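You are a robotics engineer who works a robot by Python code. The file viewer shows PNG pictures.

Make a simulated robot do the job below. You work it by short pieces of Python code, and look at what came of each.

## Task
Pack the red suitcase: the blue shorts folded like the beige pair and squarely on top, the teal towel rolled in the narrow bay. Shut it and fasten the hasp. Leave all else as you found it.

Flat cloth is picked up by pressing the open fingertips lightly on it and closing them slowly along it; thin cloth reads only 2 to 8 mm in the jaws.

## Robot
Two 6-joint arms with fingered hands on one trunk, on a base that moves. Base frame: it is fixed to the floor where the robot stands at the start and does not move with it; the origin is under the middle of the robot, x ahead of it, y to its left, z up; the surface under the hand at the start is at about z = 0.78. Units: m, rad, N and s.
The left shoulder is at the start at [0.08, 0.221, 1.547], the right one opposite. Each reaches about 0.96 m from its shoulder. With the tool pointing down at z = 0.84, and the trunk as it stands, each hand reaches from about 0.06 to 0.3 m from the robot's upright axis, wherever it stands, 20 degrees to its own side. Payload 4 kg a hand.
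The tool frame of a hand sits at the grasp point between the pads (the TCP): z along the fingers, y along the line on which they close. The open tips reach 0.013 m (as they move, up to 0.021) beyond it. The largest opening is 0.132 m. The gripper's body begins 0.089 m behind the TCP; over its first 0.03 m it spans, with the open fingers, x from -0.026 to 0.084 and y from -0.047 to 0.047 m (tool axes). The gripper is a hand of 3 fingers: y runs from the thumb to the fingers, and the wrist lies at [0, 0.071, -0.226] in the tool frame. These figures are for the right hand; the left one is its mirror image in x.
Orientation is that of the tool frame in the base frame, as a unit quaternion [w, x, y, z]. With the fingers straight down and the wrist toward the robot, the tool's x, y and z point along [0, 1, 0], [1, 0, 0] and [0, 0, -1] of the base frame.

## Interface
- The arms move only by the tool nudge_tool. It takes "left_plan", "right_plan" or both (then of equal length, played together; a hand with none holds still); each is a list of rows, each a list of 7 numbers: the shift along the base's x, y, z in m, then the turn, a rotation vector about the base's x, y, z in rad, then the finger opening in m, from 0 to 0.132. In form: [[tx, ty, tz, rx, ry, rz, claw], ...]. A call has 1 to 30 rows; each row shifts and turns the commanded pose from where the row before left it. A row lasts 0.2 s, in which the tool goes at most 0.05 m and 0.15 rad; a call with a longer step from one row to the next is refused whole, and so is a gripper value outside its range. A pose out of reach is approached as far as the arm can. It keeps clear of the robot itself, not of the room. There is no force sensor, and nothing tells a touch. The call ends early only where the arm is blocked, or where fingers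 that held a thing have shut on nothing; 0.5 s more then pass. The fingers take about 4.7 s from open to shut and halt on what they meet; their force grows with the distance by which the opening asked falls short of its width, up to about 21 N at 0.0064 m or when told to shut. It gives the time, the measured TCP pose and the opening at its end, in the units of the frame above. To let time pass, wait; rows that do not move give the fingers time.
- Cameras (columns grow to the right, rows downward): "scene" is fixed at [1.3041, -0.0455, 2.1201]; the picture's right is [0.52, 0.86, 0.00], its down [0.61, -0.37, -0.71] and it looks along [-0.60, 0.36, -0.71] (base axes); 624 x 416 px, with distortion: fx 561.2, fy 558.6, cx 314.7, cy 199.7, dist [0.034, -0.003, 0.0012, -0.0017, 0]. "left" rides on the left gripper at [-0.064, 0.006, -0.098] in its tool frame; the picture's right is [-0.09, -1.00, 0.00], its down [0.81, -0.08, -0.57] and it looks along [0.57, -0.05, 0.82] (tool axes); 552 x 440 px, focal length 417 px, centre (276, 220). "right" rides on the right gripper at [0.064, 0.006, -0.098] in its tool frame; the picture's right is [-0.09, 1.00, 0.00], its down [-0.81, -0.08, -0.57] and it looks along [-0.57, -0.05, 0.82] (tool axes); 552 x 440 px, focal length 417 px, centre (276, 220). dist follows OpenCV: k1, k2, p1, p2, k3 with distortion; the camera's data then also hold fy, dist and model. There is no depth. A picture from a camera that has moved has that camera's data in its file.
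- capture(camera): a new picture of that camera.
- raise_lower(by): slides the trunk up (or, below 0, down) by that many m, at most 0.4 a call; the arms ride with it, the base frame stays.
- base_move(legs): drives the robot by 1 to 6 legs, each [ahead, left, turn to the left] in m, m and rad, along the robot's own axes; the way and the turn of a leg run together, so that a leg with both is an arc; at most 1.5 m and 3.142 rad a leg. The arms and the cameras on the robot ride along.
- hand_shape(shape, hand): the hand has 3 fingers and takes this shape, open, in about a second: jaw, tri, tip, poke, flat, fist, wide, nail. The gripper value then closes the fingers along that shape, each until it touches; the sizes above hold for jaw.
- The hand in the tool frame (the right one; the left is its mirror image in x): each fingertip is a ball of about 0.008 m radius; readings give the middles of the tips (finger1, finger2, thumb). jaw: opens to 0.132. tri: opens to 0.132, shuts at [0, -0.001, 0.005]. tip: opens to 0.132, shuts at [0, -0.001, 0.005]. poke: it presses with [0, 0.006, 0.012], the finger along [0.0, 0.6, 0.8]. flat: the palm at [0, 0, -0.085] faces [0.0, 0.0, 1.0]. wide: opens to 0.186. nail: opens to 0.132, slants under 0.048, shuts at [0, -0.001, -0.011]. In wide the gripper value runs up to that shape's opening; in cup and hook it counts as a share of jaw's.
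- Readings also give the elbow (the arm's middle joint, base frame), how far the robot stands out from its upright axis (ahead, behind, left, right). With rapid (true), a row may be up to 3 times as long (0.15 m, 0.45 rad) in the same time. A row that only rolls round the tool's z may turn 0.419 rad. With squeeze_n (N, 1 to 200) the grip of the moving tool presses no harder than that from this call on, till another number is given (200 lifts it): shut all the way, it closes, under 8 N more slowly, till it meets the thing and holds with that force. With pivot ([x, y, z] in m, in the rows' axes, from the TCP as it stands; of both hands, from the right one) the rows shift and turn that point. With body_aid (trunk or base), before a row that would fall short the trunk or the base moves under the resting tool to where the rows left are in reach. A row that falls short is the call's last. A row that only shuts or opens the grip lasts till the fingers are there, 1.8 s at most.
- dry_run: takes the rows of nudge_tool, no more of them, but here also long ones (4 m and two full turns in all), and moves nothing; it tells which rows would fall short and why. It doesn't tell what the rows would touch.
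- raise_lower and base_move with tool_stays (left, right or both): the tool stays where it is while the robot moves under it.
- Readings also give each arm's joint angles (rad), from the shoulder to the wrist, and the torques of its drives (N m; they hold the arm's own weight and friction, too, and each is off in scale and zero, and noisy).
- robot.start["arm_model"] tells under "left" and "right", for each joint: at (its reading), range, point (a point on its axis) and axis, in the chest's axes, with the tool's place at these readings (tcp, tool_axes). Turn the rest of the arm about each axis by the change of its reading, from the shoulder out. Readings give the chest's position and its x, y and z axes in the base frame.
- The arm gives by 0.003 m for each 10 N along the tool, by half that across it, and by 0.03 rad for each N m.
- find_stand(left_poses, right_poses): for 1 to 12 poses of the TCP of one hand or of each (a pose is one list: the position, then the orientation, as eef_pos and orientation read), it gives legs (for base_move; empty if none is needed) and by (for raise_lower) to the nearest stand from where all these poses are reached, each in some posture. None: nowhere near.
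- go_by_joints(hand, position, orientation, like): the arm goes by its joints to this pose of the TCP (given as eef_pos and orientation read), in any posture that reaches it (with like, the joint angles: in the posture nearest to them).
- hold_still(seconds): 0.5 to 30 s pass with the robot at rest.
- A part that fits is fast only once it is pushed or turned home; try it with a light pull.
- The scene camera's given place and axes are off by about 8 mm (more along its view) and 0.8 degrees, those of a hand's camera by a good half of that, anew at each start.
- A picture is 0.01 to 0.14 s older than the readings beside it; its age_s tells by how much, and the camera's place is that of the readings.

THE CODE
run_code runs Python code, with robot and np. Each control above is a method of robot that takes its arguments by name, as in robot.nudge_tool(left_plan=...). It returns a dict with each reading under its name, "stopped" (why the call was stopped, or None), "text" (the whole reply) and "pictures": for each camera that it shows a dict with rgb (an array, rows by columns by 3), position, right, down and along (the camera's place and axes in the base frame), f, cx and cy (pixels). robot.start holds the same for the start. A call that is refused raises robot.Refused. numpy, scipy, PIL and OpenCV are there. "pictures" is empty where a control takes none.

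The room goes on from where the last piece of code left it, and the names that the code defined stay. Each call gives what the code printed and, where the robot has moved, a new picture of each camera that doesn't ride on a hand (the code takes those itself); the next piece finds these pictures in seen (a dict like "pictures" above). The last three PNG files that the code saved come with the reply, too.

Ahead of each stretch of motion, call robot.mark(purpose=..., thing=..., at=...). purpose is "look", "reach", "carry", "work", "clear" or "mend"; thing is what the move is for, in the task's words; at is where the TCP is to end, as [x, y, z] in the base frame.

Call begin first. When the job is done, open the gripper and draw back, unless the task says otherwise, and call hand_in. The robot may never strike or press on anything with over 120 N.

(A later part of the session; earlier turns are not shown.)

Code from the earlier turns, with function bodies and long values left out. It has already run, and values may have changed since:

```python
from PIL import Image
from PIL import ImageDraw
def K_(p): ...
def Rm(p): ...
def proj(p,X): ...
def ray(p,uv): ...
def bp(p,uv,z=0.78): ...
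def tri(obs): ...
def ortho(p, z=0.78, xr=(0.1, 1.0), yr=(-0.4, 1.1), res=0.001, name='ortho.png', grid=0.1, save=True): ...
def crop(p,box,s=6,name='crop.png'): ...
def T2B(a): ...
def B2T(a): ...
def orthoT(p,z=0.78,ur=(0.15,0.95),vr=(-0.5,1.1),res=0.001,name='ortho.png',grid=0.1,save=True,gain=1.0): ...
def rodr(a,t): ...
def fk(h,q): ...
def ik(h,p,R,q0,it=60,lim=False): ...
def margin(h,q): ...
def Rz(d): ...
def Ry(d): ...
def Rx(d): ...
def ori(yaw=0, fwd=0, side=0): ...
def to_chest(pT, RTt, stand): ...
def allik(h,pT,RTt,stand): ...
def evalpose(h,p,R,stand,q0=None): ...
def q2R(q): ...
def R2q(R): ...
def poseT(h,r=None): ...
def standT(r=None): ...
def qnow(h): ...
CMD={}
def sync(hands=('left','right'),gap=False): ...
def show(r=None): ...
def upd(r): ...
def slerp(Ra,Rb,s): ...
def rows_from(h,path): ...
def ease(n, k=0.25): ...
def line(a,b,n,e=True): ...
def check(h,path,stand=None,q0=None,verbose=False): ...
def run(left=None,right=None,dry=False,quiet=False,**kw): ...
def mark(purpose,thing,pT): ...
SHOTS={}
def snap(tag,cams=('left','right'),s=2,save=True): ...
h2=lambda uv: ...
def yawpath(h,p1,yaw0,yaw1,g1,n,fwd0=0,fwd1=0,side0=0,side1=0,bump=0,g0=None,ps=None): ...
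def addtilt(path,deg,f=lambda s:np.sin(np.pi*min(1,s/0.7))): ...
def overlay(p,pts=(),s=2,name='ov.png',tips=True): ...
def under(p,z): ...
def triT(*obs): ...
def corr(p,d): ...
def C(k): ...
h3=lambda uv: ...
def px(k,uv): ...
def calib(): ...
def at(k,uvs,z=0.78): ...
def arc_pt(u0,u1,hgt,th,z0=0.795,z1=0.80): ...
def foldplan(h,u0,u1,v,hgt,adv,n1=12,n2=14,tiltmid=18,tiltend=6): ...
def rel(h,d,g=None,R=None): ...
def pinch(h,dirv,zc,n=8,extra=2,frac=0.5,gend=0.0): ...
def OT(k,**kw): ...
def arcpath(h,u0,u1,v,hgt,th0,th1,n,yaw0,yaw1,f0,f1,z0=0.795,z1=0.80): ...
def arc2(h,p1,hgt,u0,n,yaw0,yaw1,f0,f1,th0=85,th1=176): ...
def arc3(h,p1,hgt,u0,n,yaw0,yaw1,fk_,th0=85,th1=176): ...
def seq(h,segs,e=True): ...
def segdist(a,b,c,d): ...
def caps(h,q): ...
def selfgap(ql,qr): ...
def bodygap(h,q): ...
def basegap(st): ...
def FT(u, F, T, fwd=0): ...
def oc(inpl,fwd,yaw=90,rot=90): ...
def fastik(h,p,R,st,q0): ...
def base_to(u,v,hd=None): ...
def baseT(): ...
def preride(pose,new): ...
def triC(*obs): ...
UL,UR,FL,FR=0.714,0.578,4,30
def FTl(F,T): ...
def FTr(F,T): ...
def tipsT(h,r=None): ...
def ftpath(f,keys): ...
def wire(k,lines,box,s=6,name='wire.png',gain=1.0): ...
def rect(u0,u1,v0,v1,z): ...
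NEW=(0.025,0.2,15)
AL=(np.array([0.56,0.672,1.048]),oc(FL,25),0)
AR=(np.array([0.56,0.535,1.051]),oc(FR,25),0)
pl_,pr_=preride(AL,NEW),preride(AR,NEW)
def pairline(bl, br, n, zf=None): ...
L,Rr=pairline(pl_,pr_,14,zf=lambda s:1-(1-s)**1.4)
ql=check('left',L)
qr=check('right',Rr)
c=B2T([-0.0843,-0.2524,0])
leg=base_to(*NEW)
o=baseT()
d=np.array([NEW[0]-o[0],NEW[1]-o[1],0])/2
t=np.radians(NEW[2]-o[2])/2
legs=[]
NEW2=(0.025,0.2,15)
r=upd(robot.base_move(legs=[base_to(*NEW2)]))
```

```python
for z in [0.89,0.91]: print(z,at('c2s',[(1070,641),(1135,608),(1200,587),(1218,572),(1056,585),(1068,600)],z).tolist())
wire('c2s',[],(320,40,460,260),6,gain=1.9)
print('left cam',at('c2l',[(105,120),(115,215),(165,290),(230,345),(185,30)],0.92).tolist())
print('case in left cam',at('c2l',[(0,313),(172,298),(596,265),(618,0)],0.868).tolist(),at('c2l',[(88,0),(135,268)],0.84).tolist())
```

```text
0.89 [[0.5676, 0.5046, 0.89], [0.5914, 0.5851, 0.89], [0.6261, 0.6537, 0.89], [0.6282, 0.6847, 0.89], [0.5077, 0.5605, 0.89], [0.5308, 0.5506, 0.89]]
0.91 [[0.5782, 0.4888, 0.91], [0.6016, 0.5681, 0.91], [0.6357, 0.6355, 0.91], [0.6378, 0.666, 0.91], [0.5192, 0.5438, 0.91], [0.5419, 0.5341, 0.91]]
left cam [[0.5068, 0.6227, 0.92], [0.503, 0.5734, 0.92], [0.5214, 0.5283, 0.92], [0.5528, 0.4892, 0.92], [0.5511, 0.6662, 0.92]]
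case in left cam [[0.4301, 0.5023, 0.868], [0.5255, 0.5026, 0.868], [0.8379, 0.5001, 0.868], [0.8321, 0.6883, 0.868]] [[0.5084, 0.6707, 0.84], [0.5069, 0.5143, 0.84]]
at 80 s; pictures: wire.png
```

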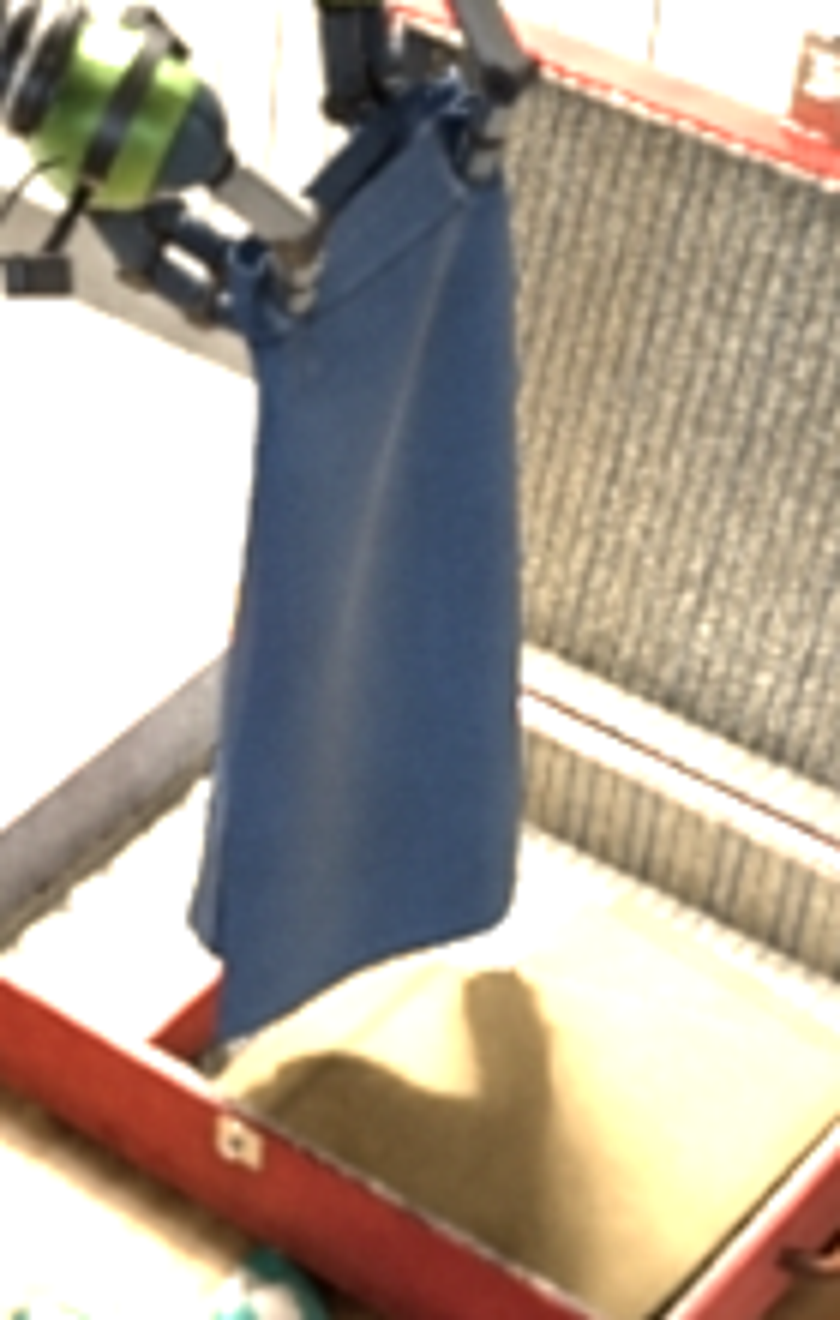

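```python
def pair(u,vr,z,f,roll=0,yaw=0,w=0.137):
    # right TCP at (u,vr,z); roll>0 lowers the left hand
    Q=Rz(yaw)@Rx(-roll); pr=np.array([u,vr,z]); pl=pr+Q@np.array([0,w,-0.003])
    return (pl,Q@oc(FL,f),0),(pr,Q@oc(FR,f),0)
bl,br=pair(0.56,0.56,1.35,25,11)
L,Rr=pairline(bl,br,6)
ql=check('left',L);qr=check('right',Rr)
mark('work','blue shorts',bl[0])
run(L,Rr); snap('c3',('left','right'),s=1); snap('c3',('scene',),save=False); wire('c3s',[],(320,20,470,260),5,gain=1.9)
print(at('s1s',[(215,690),(385,640)],0.0))
```

```text
left worst margin (rad,row,joint) (np.float64(0.15), 5, 5) max joint step 0.04 end q [ 0.42  0.47  1.97  0.63 -1.44  2.85]
right worst margin (rad,row,joint) (np.float64(0.67), 5, 4) max joint step 0.04 end q [-0.82  0.68  1.63 -0.67 -1.33 -2.31]
t 82.3 stopped None stand [ 0.023  0.201 14.029  1.58 ]
left [0.5587 0.6949 1.3212] err [-0.0013  0.001   0.0003] rot [ 0.001  0.005 -0.   ] gap 0.0112 tips [[-0.012, 0.0109, 0.004], [0.0109, 0.0113, 0.0035], [-0.0002, -0.0056, -0.0009]]
    q [0.422, 0.459, 0.0, 1.983, 0.627, -1.449, 2.848] tau [0.75, 18.31, -0.05, 5.46, 0.15, 1.25, -0.1]
right [0.5586 0.5612 1.3504] err [-0.0014  0.0012  0.0004] rot [-0.002  0.003 -0.001] gap 0.0086 tips [[0.0124, 0.0094, 0.0042], [-0.0122, 0.0088, 0.004], [-0.0003, -0.0072, 0.0014]]
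    q [-0.827, 0.677, 0.0, 1.651, -0.675, -1.342, -2.314] tau [-1.0, 19.68, 1.69, 8.0, -0.44, 0.61, -0.11]
[[-0.9513  0.2005  0.    ]
 [-0.8264  0.4532  0.    ]]
at 83 s; pictures: scene, c3_left.png, c3_right.png, wire.png
```

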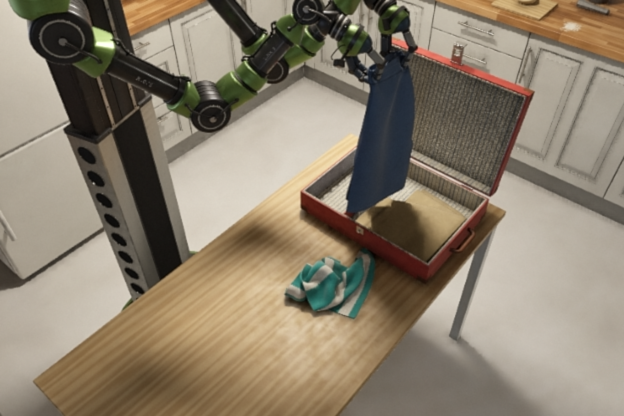

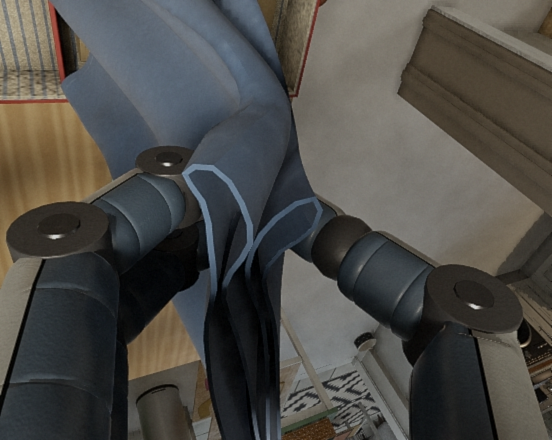

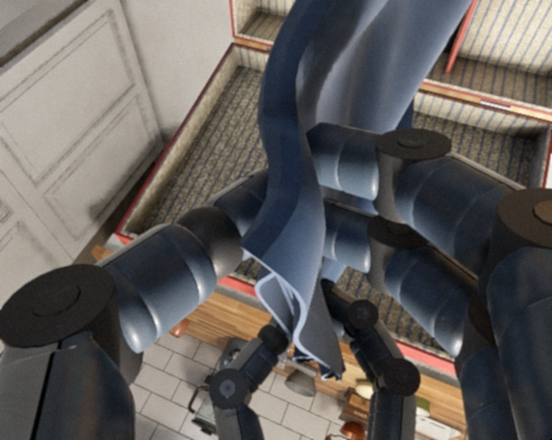

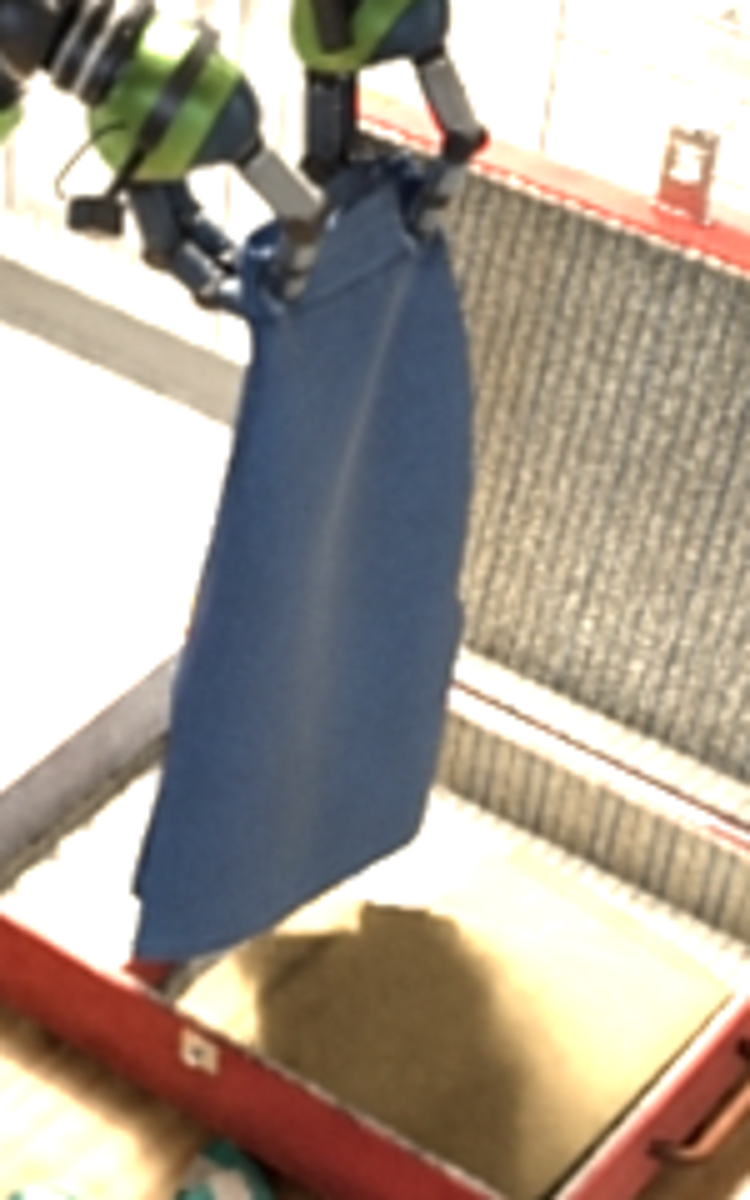

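```python
def atc(k,uvs,box,s,z): return B2T(bp(C(k),[(np.array(a)+.5)/s-.5+np.array(box[:2]) for a in uvs],z)).round(3).tolist()
for z in [0.92,0.935]: print('inner',atc('c3s',[(138,960),(133,893)],(320,20),5,z))
for z in [0.87,0.885]: print('outer',atc('c3s',[(417,838)],(320,20),5,z))
print('mid',atc('c3s',[(220,953),(300,905)],(320,20),5,0.905))
X,e=tri([(C('c3s'),(np.array((133,893))+.5)/5-.5+[320,20]),(C('c3l'),np.array([62.,85]))]);print(B2T(X),e)
for k in ['c3l','c3r']:
    a=np.clip(SHOTS[k]['rgb'].astype(float)*1.4,0,255).astype(np.uint8); Image.fromarray(a).resize((1104,880),Image.LANCZOS).save(k+'.png')
```

```text
inner [[0.558, 0.469, 0.92], [0.521, 0.513, 0.92]]
inner [[0.566, 0.458, 0.935], [0.53, 0.5, 0.935]]
outer [[0.604, 0.71, 0.87]]
outer [[0.611, 0.696, 0.885]]
mid [[0.585, 0.517, 0.905], [0.598, 0.582, 0.905]]
[0.5052 0.5355 0.8919] [[0.0, 0.0], [-0.1, 0.0]]
at 83 s; pictures: c3l.png, c3r.png
```

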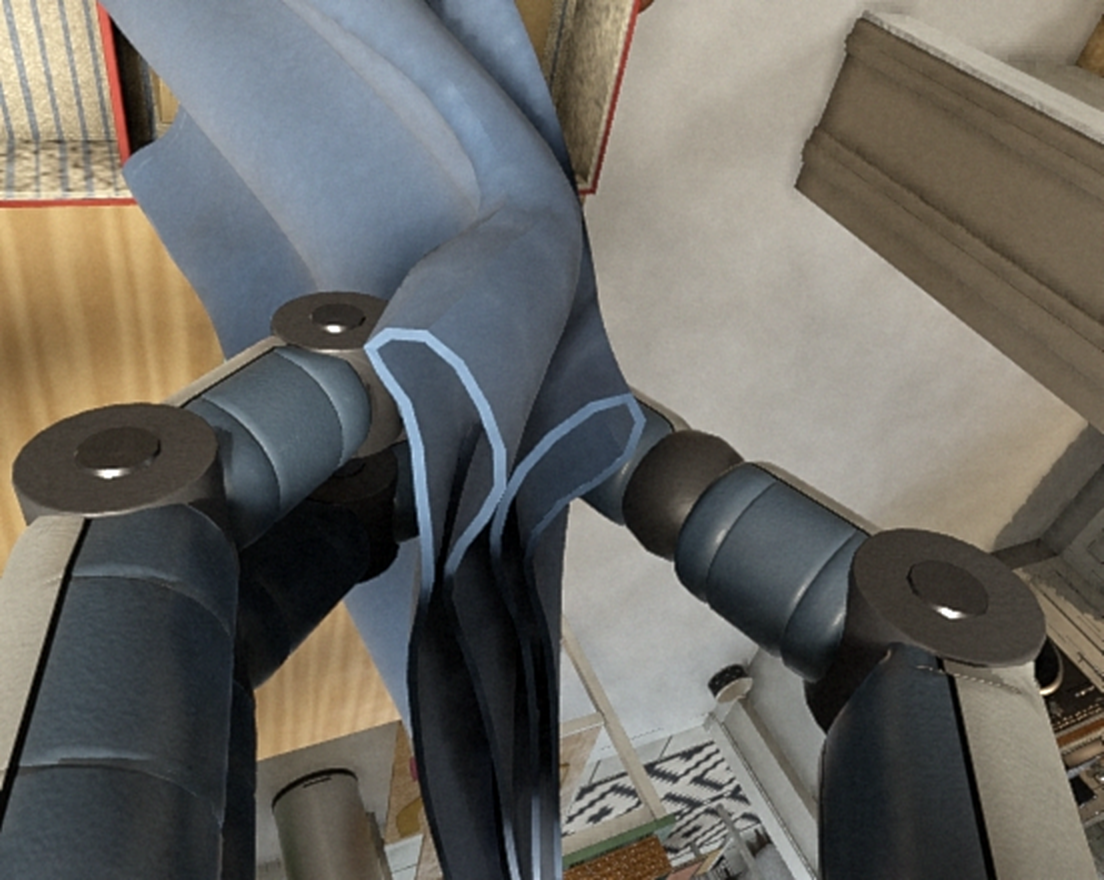

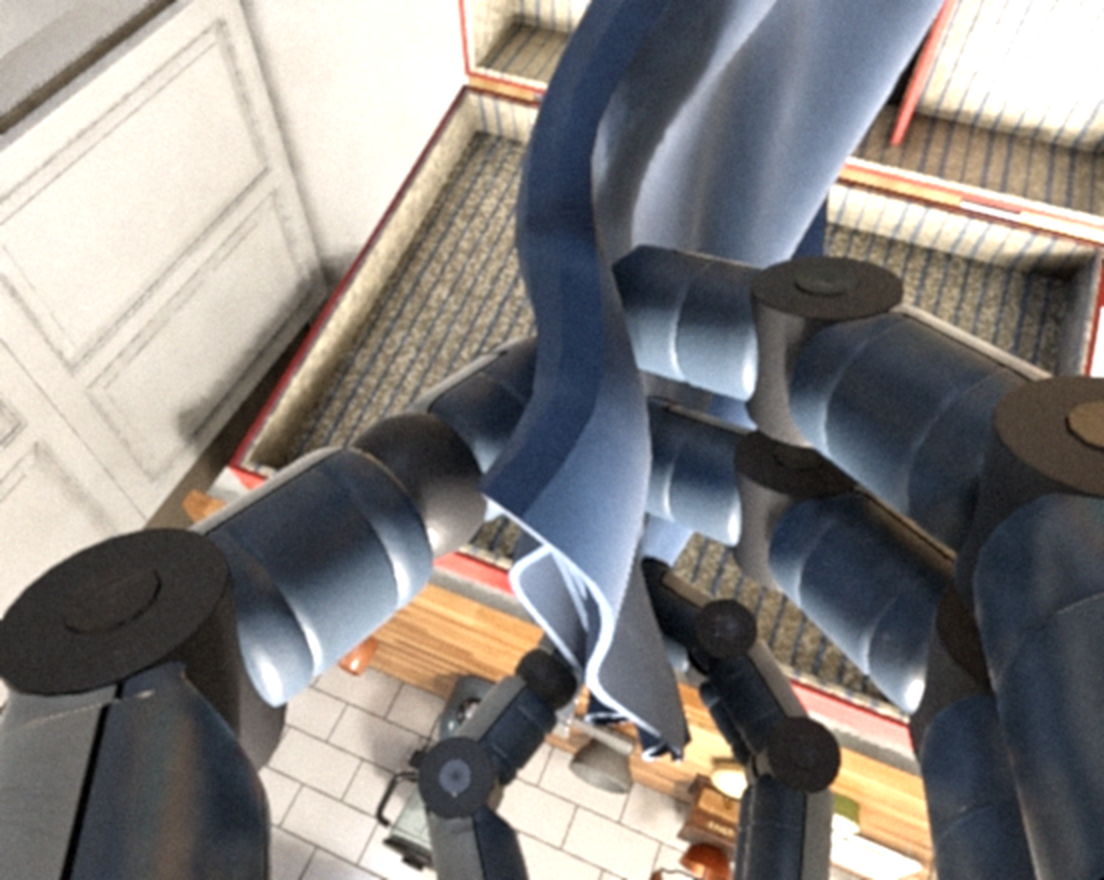

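```python
def atu(k,uv,u):
    p=C(k); d=B2T(ray(p,px(k,uv))[0]); o=B2T(p['position']); return (o+d*(u-o[0])/d[0]).round(3)
print('lid inner rim top',atu('avs',(1158,123),0.352),atu('avs',(1588,292),0.84),'outer',atu('avs',(1175,112),0.352),atu('avs',(1604,275),0.84),'hinge',atu('avs',(1103,408),0.352),atu('avs',(1472,587),0.84))
from scipy.interpolate import PchipInterpolator
def spline_keys(keys,n,k=0.15):
    # keys: list of parameter vectors; first three are a position used for the pace
    K=np.array(keys,float); d=np.r_[0,np.cumsum(np.maximum(np.linalg.norm(np.diff(K[:,:3],axis=0),axis=1),0.01))]; d/=d[-1]
    return PchipInterpolator(d,K)(ease(n,k))
def pairpath(keys,n):
    L=[];Rr=[]
    for a in spline_keys(keys,n):
        l,r_=pair(*a); L.append(l);Rr.append(r_)
    return L,Rr
# u, v_right, z, lean, roll, yaw
Z0=[0.56,0.56,1.35,25,11,0]
keys=[Z0,[0.47,0.615,1.35,27,11,0],[0.425,0.63,1.325,28,11,0],[0.45,0.63,1.285,28,11,0],[0.53,0.622,1.255,28,10.5,-3],[0.62,0.60,1.21,28,9.5,-6],[0.70,0.577,1.17,28,8,-7]]
L,Rr=pairpath(keys,26)
ql=check('left',L);qr=check('right',Rr);print(min(selfgap(a,b) for a,b in zip(ql,qr)), min(bodygap('right',q) for q in qr))
r=run(L,Rr,dry=True)
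```

```text
lid inner rim top [0.352 0.926 1.212] [0.84  0.928 1.207] outer [0.352 0.959 1.211] [0.84  0.962 1.208] hinge [0.352 0.863 0.861] [0.84  0.851 0.873]
left worst margin (rad,row,joint) (np.float64(0.16), 0, 5) max joint step 0.08 end q [ 0.3   0.62  1.11  0.86 -0.86  2.29]
right worst margin (rad,row,joint) (np.float64(0.61), 7, 4) max joint step 0.06 end q [-0.67  0.77  0.88 -0.98 -0.78 -1.73]
(np.float64(0.068), 'fore', 'wr') 0.031
left rows 26 max step 0.0256 0.017
right rows 26 max step 0.0256 0.017
every row is in reach
left fingertips at the last pose, as now bent (base frame): [[0.43, 0.917, 1.138], [0.435, 0.893, 1.14], [0.445, 0.909, 1.15]]
right fingertips at the last pose, as now bent (base frame): [[0.467, 0.764, 1.158], [0.458, 0.785, 1.166], [0.476, 0.777, 1.173]]
at 85 s; pictures: scene
```

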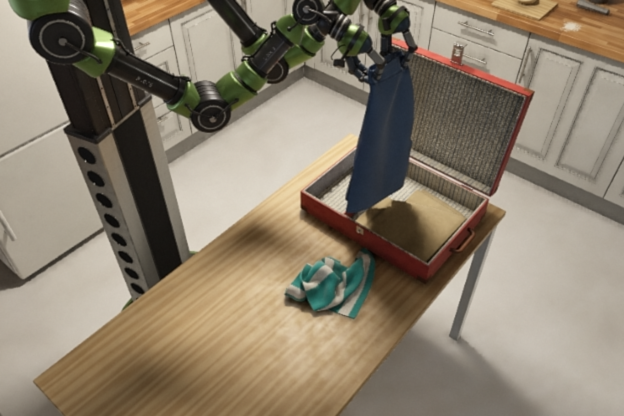

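```python
L,Rr=pairpath(keys[:5],20)
mark('carry','blue shorts',[0.80,0.68,1.06])
run(L,Rr,quiet=True); ZK=keys[4]
def look(tag,box=(320,40,500,280),s=5,g=1.6):
    snap(tag,('left','right'),s=1); snap(tag,('scene',),save=False); wire(tag+'s',[],box,s,gain=g,name=tag+'_sc.png')
look('z1')
```

```text
at 90 s; pictures: scene, z1_left.png, z1_right.png, z1_sc.png
```

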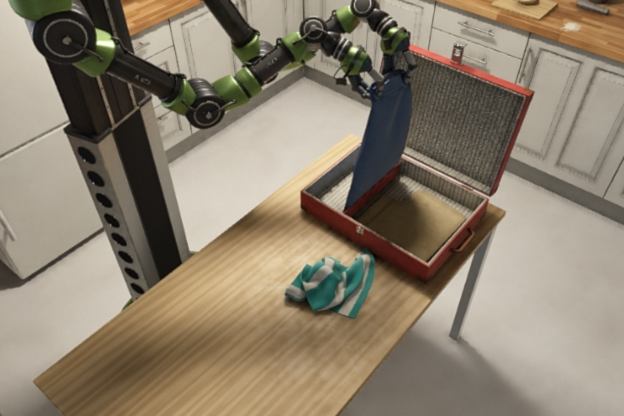

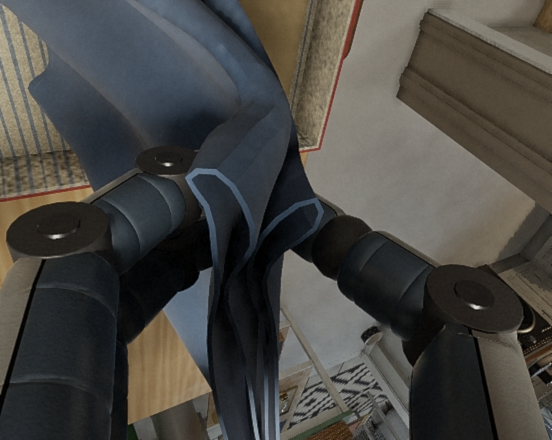

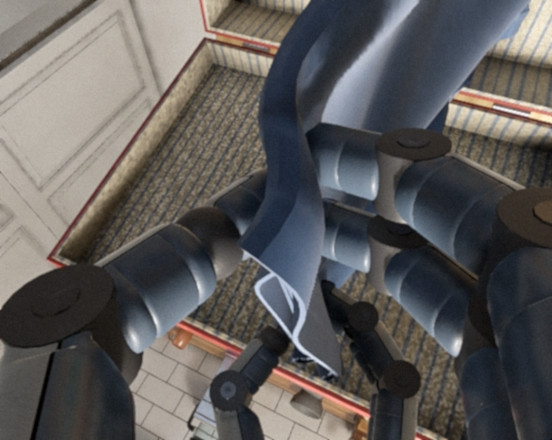

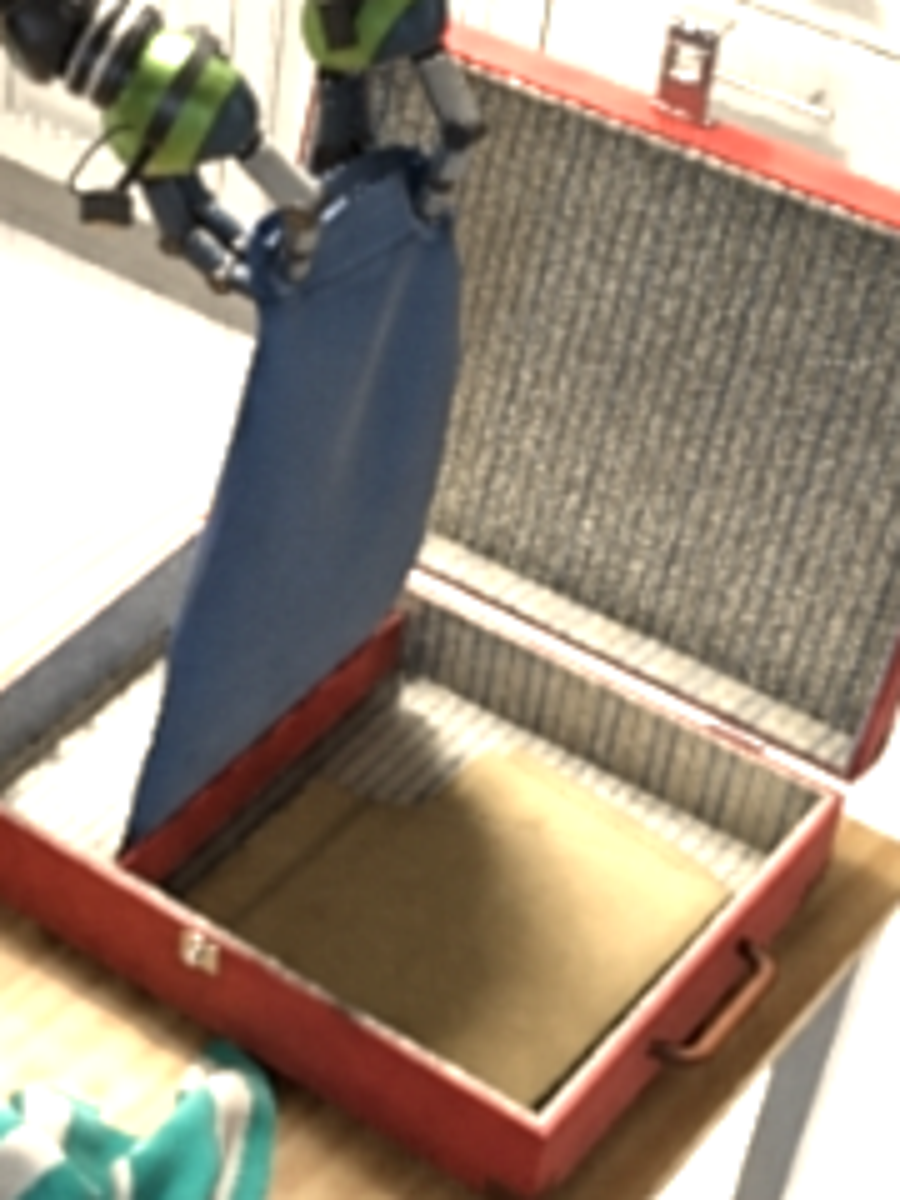

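```python
L,Rr=pairpath(keys[4:],14)
run(L,Rr,quiet=True); ZK=keys[-1]; look('z2')
```

```text
at 96 s; pictures: scene, z2_left.png, z2_right.png, z2_sc.png
```

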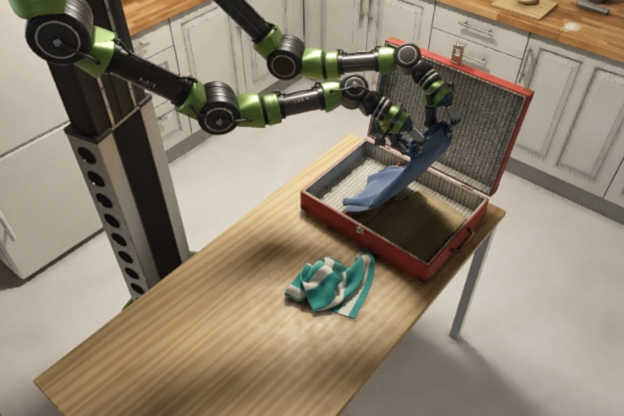

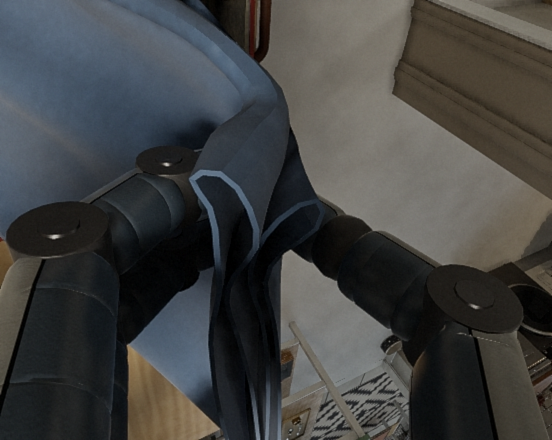

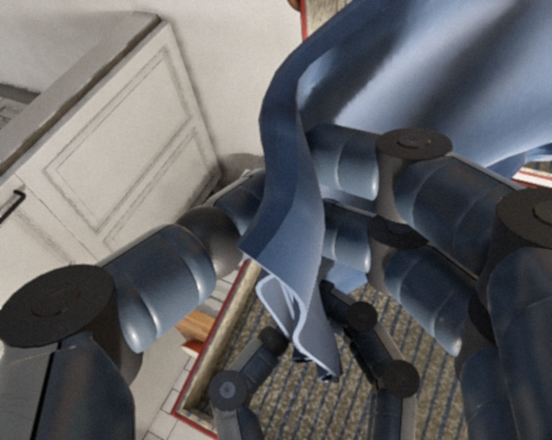

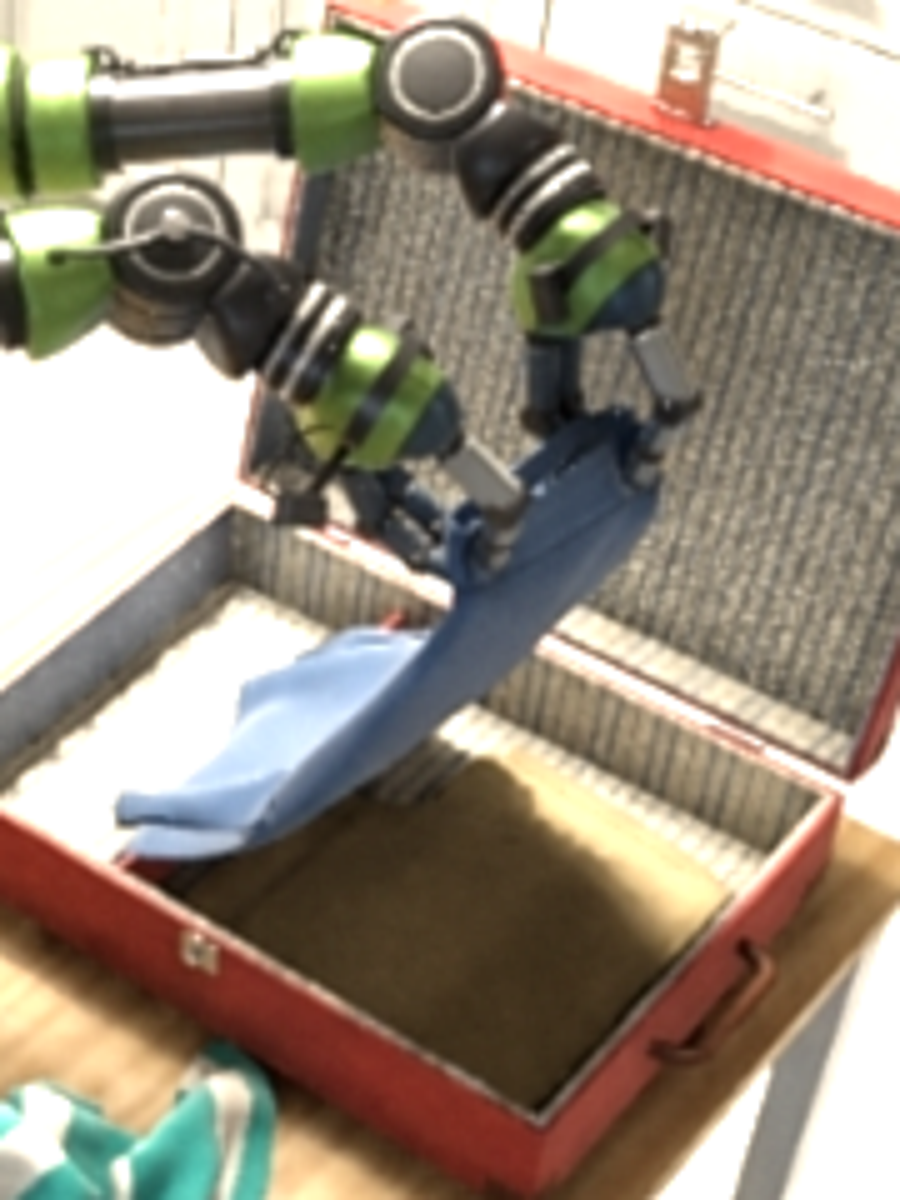

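```python
k2_=[ZK,[0.745,0.568,1.155,33,6.5,-6],[0.785,0.558,1.14,38,5,-5]]
L,Rr=pairpath(k2_,9)
ql=check('left',L);qr=check('right',Rr)
r=run(L,Rr,dry=True)
if 'fall short' not in r['text']:
    run(L,Rr,quiet=True); ZK=k2_[-1]; look('z3')
```

```text
left worst margin (rad,row,joint) (np.float64(0.68), 8, 2) max joint step 0.1 end q [ 0.21  0.76  0.71  1.31 -0.51  1.78]
right worst margin (rad,row,joint) (np.float64(0.19), 8, 2) max joint step 0.2 end q [-0.56  1.01  0.22 -1.84 -0.52 -0.84]
left rows 9 max step 0.0107 0.025
right rows 9 max step 0.0115 0.025
every row is in reach
left fingertips at the last pose, as now bent (base frame): [[0.513, 0.927, 1.115], [0.519, 0.903, 1.116], [0.526, 0.919, 1.128]]
right fingertips at the last pose, as now bent (base frame): [[0.557, 0.775, 1.127], [0.545, 0.794, 1.135], [0.563, 0.787, 1.144]]
at 99 s; pictures: scene, z3_left.png, z3_right.png, z3_sc.png
```

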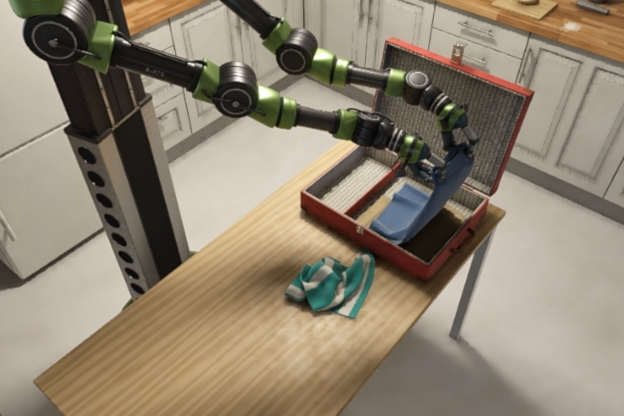

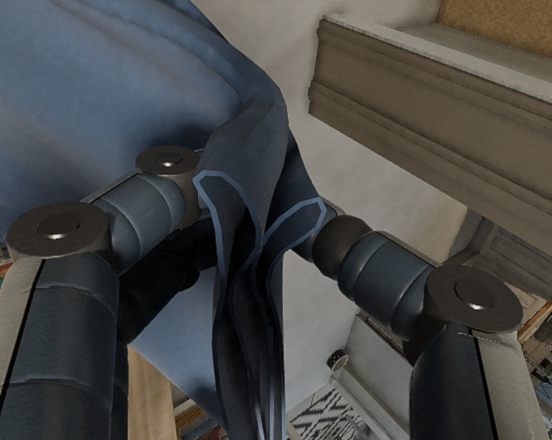

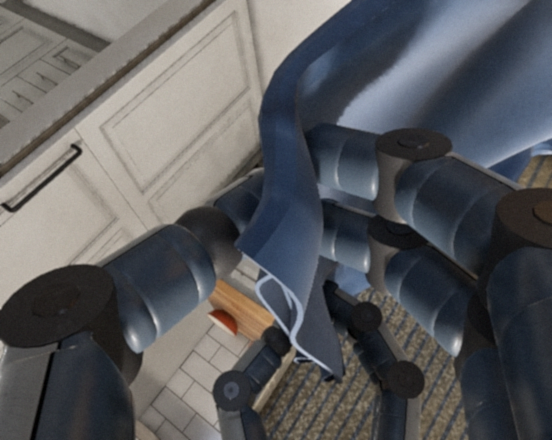

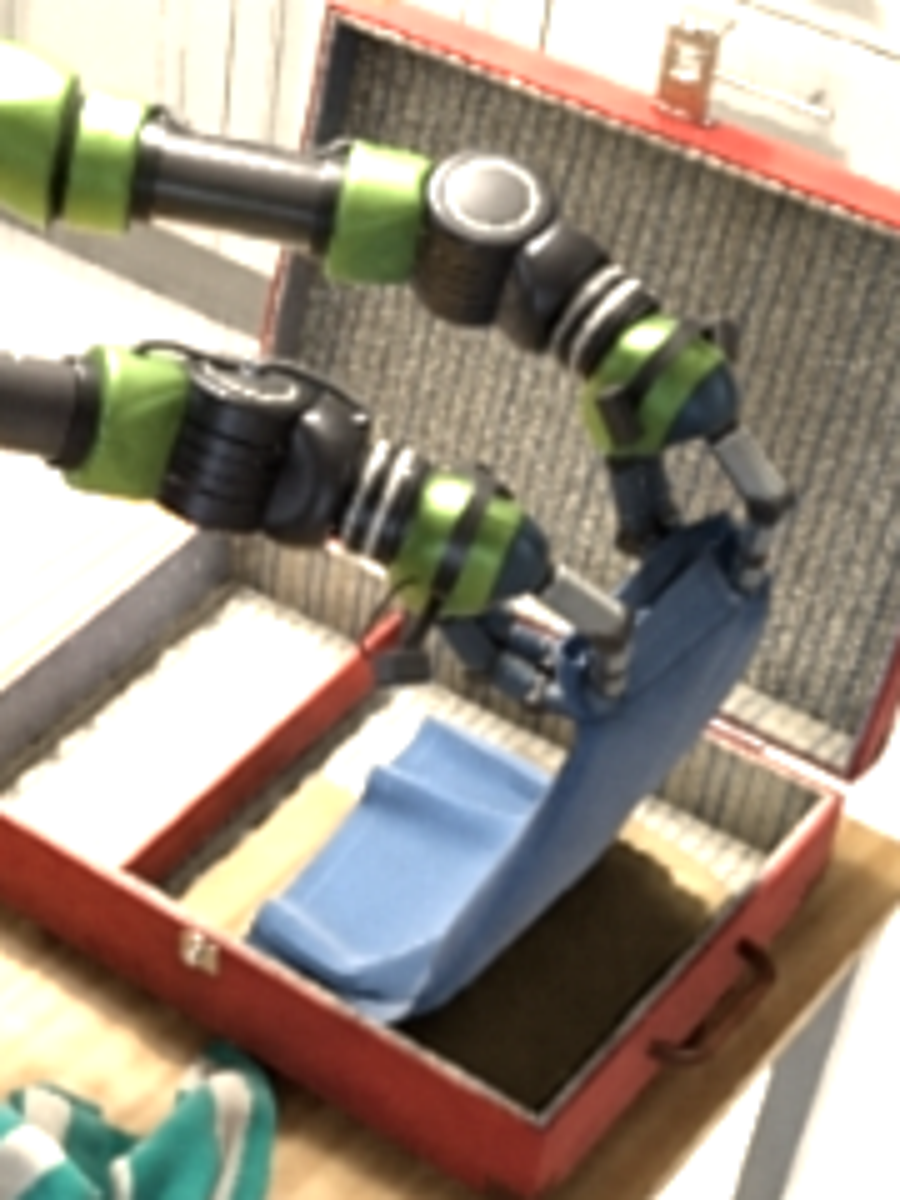

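```python
def caseview(k,z=0.808,name='case.png',gain=1.2):
    I=OT(k,z=z,ur=(0.33,0.87),vr=(0.46,0.88),res=0.0005,save=False,grid=0.05,gain=gain); d=ImageDraw.Draw(I)
    B=np.array([(0.83,0.50),(0.83,0.833),(0.515,0.833),(0.515,0.50),(0.83,0.50)])
    f=lambda P_:[((0.88-v)/0.0005,(0.87-u)/0.0005) for u,v in P_]
    d.line(f(B),fill=(0,255,0)); d.line(f(BEIGE),fill=(255,0,0)); I.save(name)
print(at('avs',[(1255,570),(1220,600),(1400,655)],0.797).tolist(),at('avs',[(1157,586),(1175,598),(1205,603),(1283,783),(1072,660)],0.806).tolist())
BEIGE=[(0.615,0.803),(0.807,0.788),(0.805,0.51),(0.535,0.51),(0.54,0.703),(0.58,0.703),(0.615,0.72),(0.615,0.803)]
caseview('z3s')
```

```text
[[0.6143, 0.8009, 0.797], [0.6101, 0.735, 0.797], [0.8061, 0.7872, 0.797]] [[0.5476, 0.7009, 0.806], [0.5739, 0.6978, 0.806], [0.604, 0.7124, 0.806], [0.805, 0.5484, 0.806], [0.5417, 0.5496, 0.806]]
at 99 s; pictures: case.png
```

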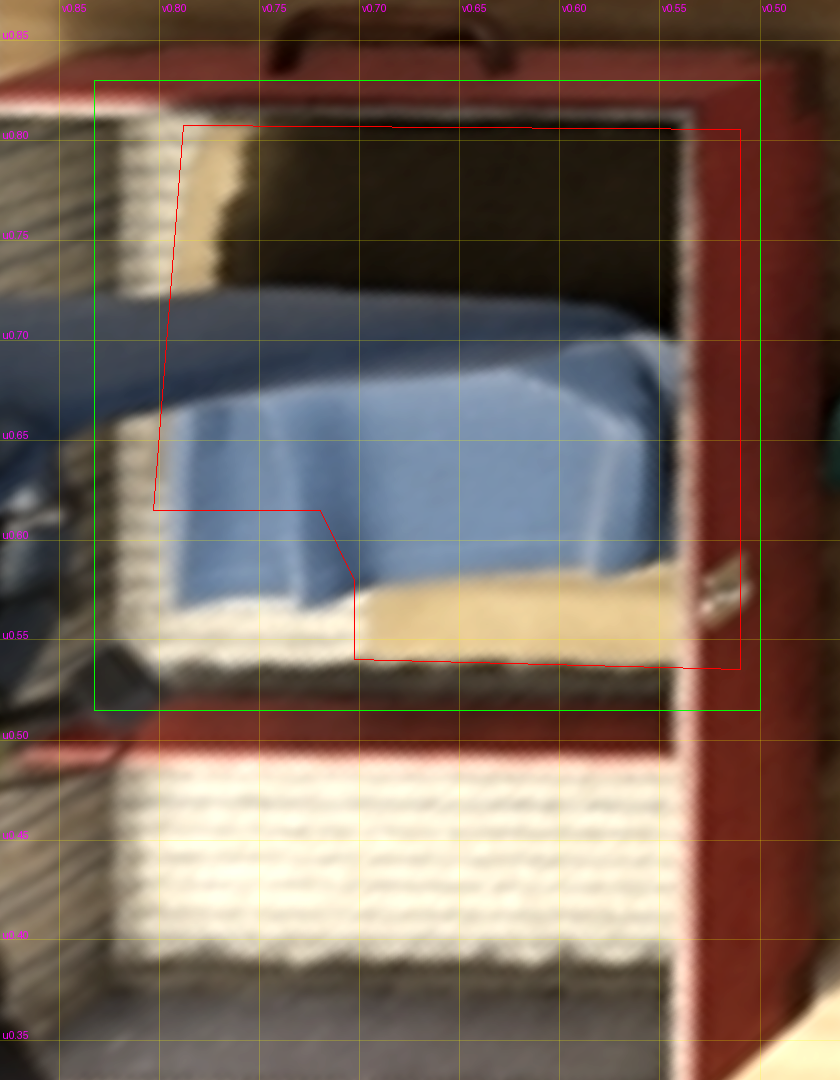

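```python
r=upd(robot.raise_lower(by=-0.13,tool_stays='both')); show(); sync()
k3_=[ZK,[0.818,0.553,1.138,34,2.5,-5]]
L,Rr=pairpath(k3_,6)
ql=check('left',L);qr=check('right',Rr)
r=run(L,Rr,dry=True)
if 'fall short' not in r['text']:
    run(L,Rr,quiet=True); ZK=k3_[-1]; look('z4'); caseview('z4s')
```

```text
t 101.3 stopped None stand [ 0.025  0.201 14.029  1.452]
left [0.7957 0.6946 1.1251] err [-0.0012  0.0009  0.    ] rot [-0.001  0.003  0.002] gap 0.0112 tips [[-0.012, 0.0109, 0.004], [0.0109, 0.0113, 0.0035], [-0.0002, -0.0056, -0.0009]]
    q [0.213, 0.735, 0.0, 1.133, 0.812, -0.714, 2.384] tau [2.14, 24.81, 0.58, 8.9, -0.13, 1.36, -0.22]
right [0.7833 0.5583 1.1402] err [-0.0017  0.0003  0.0002] rot [ 0.001 -0.    -0.001] gap 0.0086 tips [[0.0124, 0.0094, 0.0042], [-0.0122, 0.0088, 0.004], [-0.0008, -0.0076, 0.0008]]
    q [-0.564, 0.826, 0.0, 0.963, -0.96, -0.632, -1.869] tau [0.81, 22.68, 1.78, 9.51, -0.49, -0.17, -0.33]
left worst margin (rad,row,joint) (np.float64(0.63), 0, 5) max joint step 0.05 end q [ 0.17  0.88  0.9   0.75 -0.67  2.36]
right worst margin (rad,row,joint) (np.float64(0.72), 5, 2) max joint step 0.06 end q [-0.51  0.94  0.75 -0.93 -0.55 -1.8 ]
left rows 6 max step 0.0062 0.015
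right rows 6 max step 0.0062 0.015
every row is in reach
left fingertips at the last pose, as now bent (base frame): [[0.546, 0.933, 1.119], [0.552, 0.91, 1.119], [0.56, 0.925, 1.132]]
right fingertips at the last pose, as now bent (base frame): [[0.59, 0.782, 1.125], [0.579, 0.801, 1.134], [0.598, 0.794, 1.141]]
at 104 s; pictures: scene, z4_right.png, z4_sc.png, case.png
```

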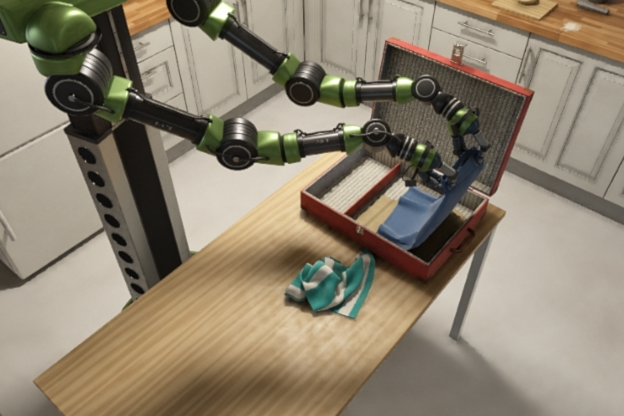

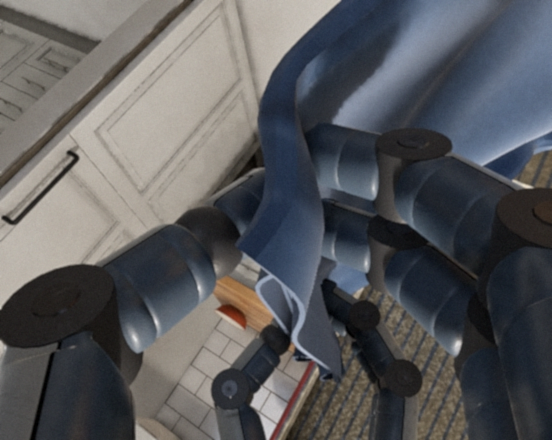

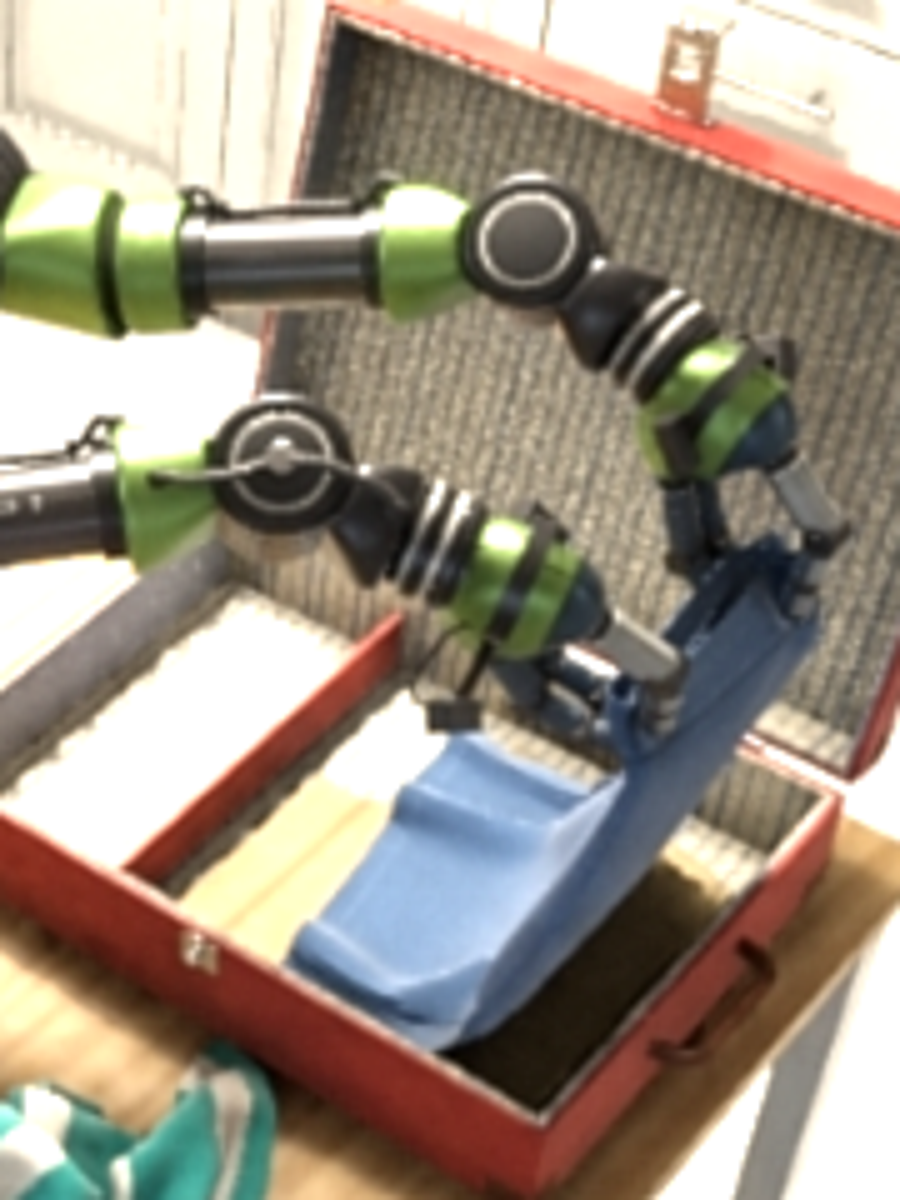

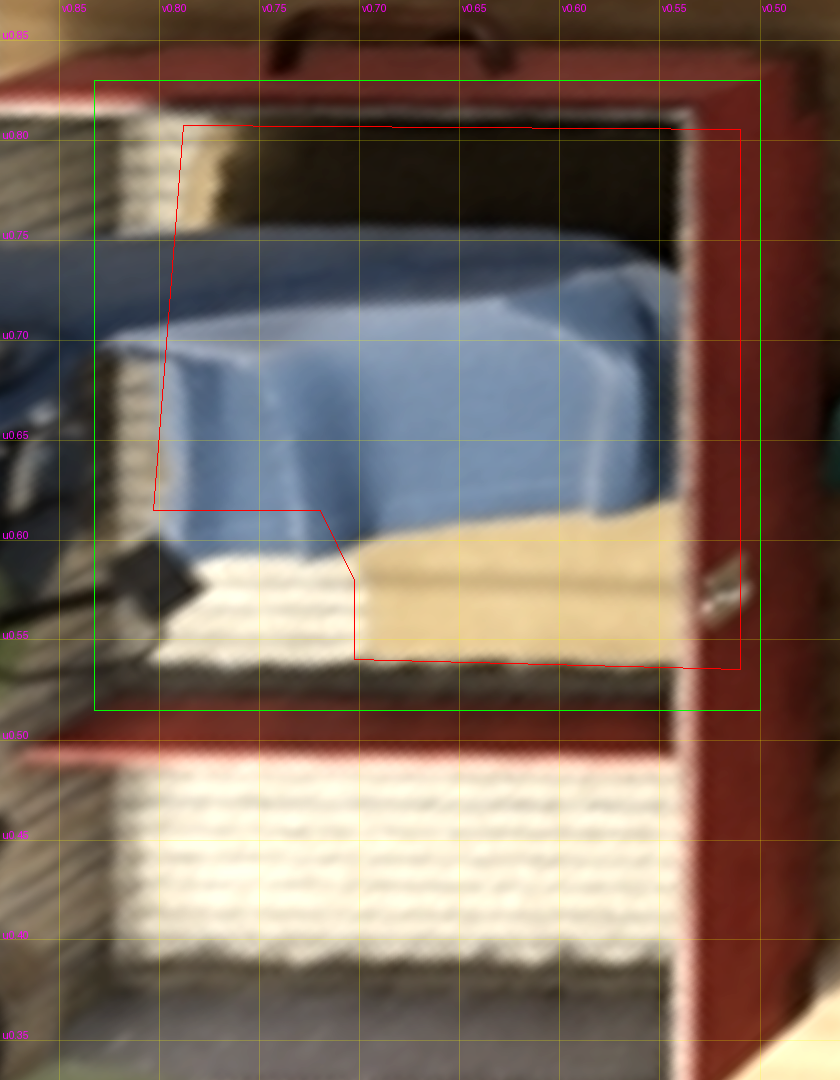

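```python
k4_=[ZK,[0.812,0.528,1.136,34,-4,-9]]
L,Rr=pairpath(k4_,6)
ql=check('left',L);qr=check('right',Rr)
run(L,Rr,quiet=True); ZK=k4_[-1]; look('z5'); caseview('z5s')
```

```text
left worst margin (rad,row,joint) (np.float64(0.65), 0, 5) max joint step 0.02 end q [ 0.13  0.85  0.99  0.7  -0.71  2.31]
right worst margin (rad,row,joint) (np.float64(0.75), 0, 2) max joint step 0.04 end q [-0.49  0.81  0.95 -0.94 -0.6  -1.71]
at 106 s; pictures: scene, z5_right.png, z5_sc.png, case.png
```

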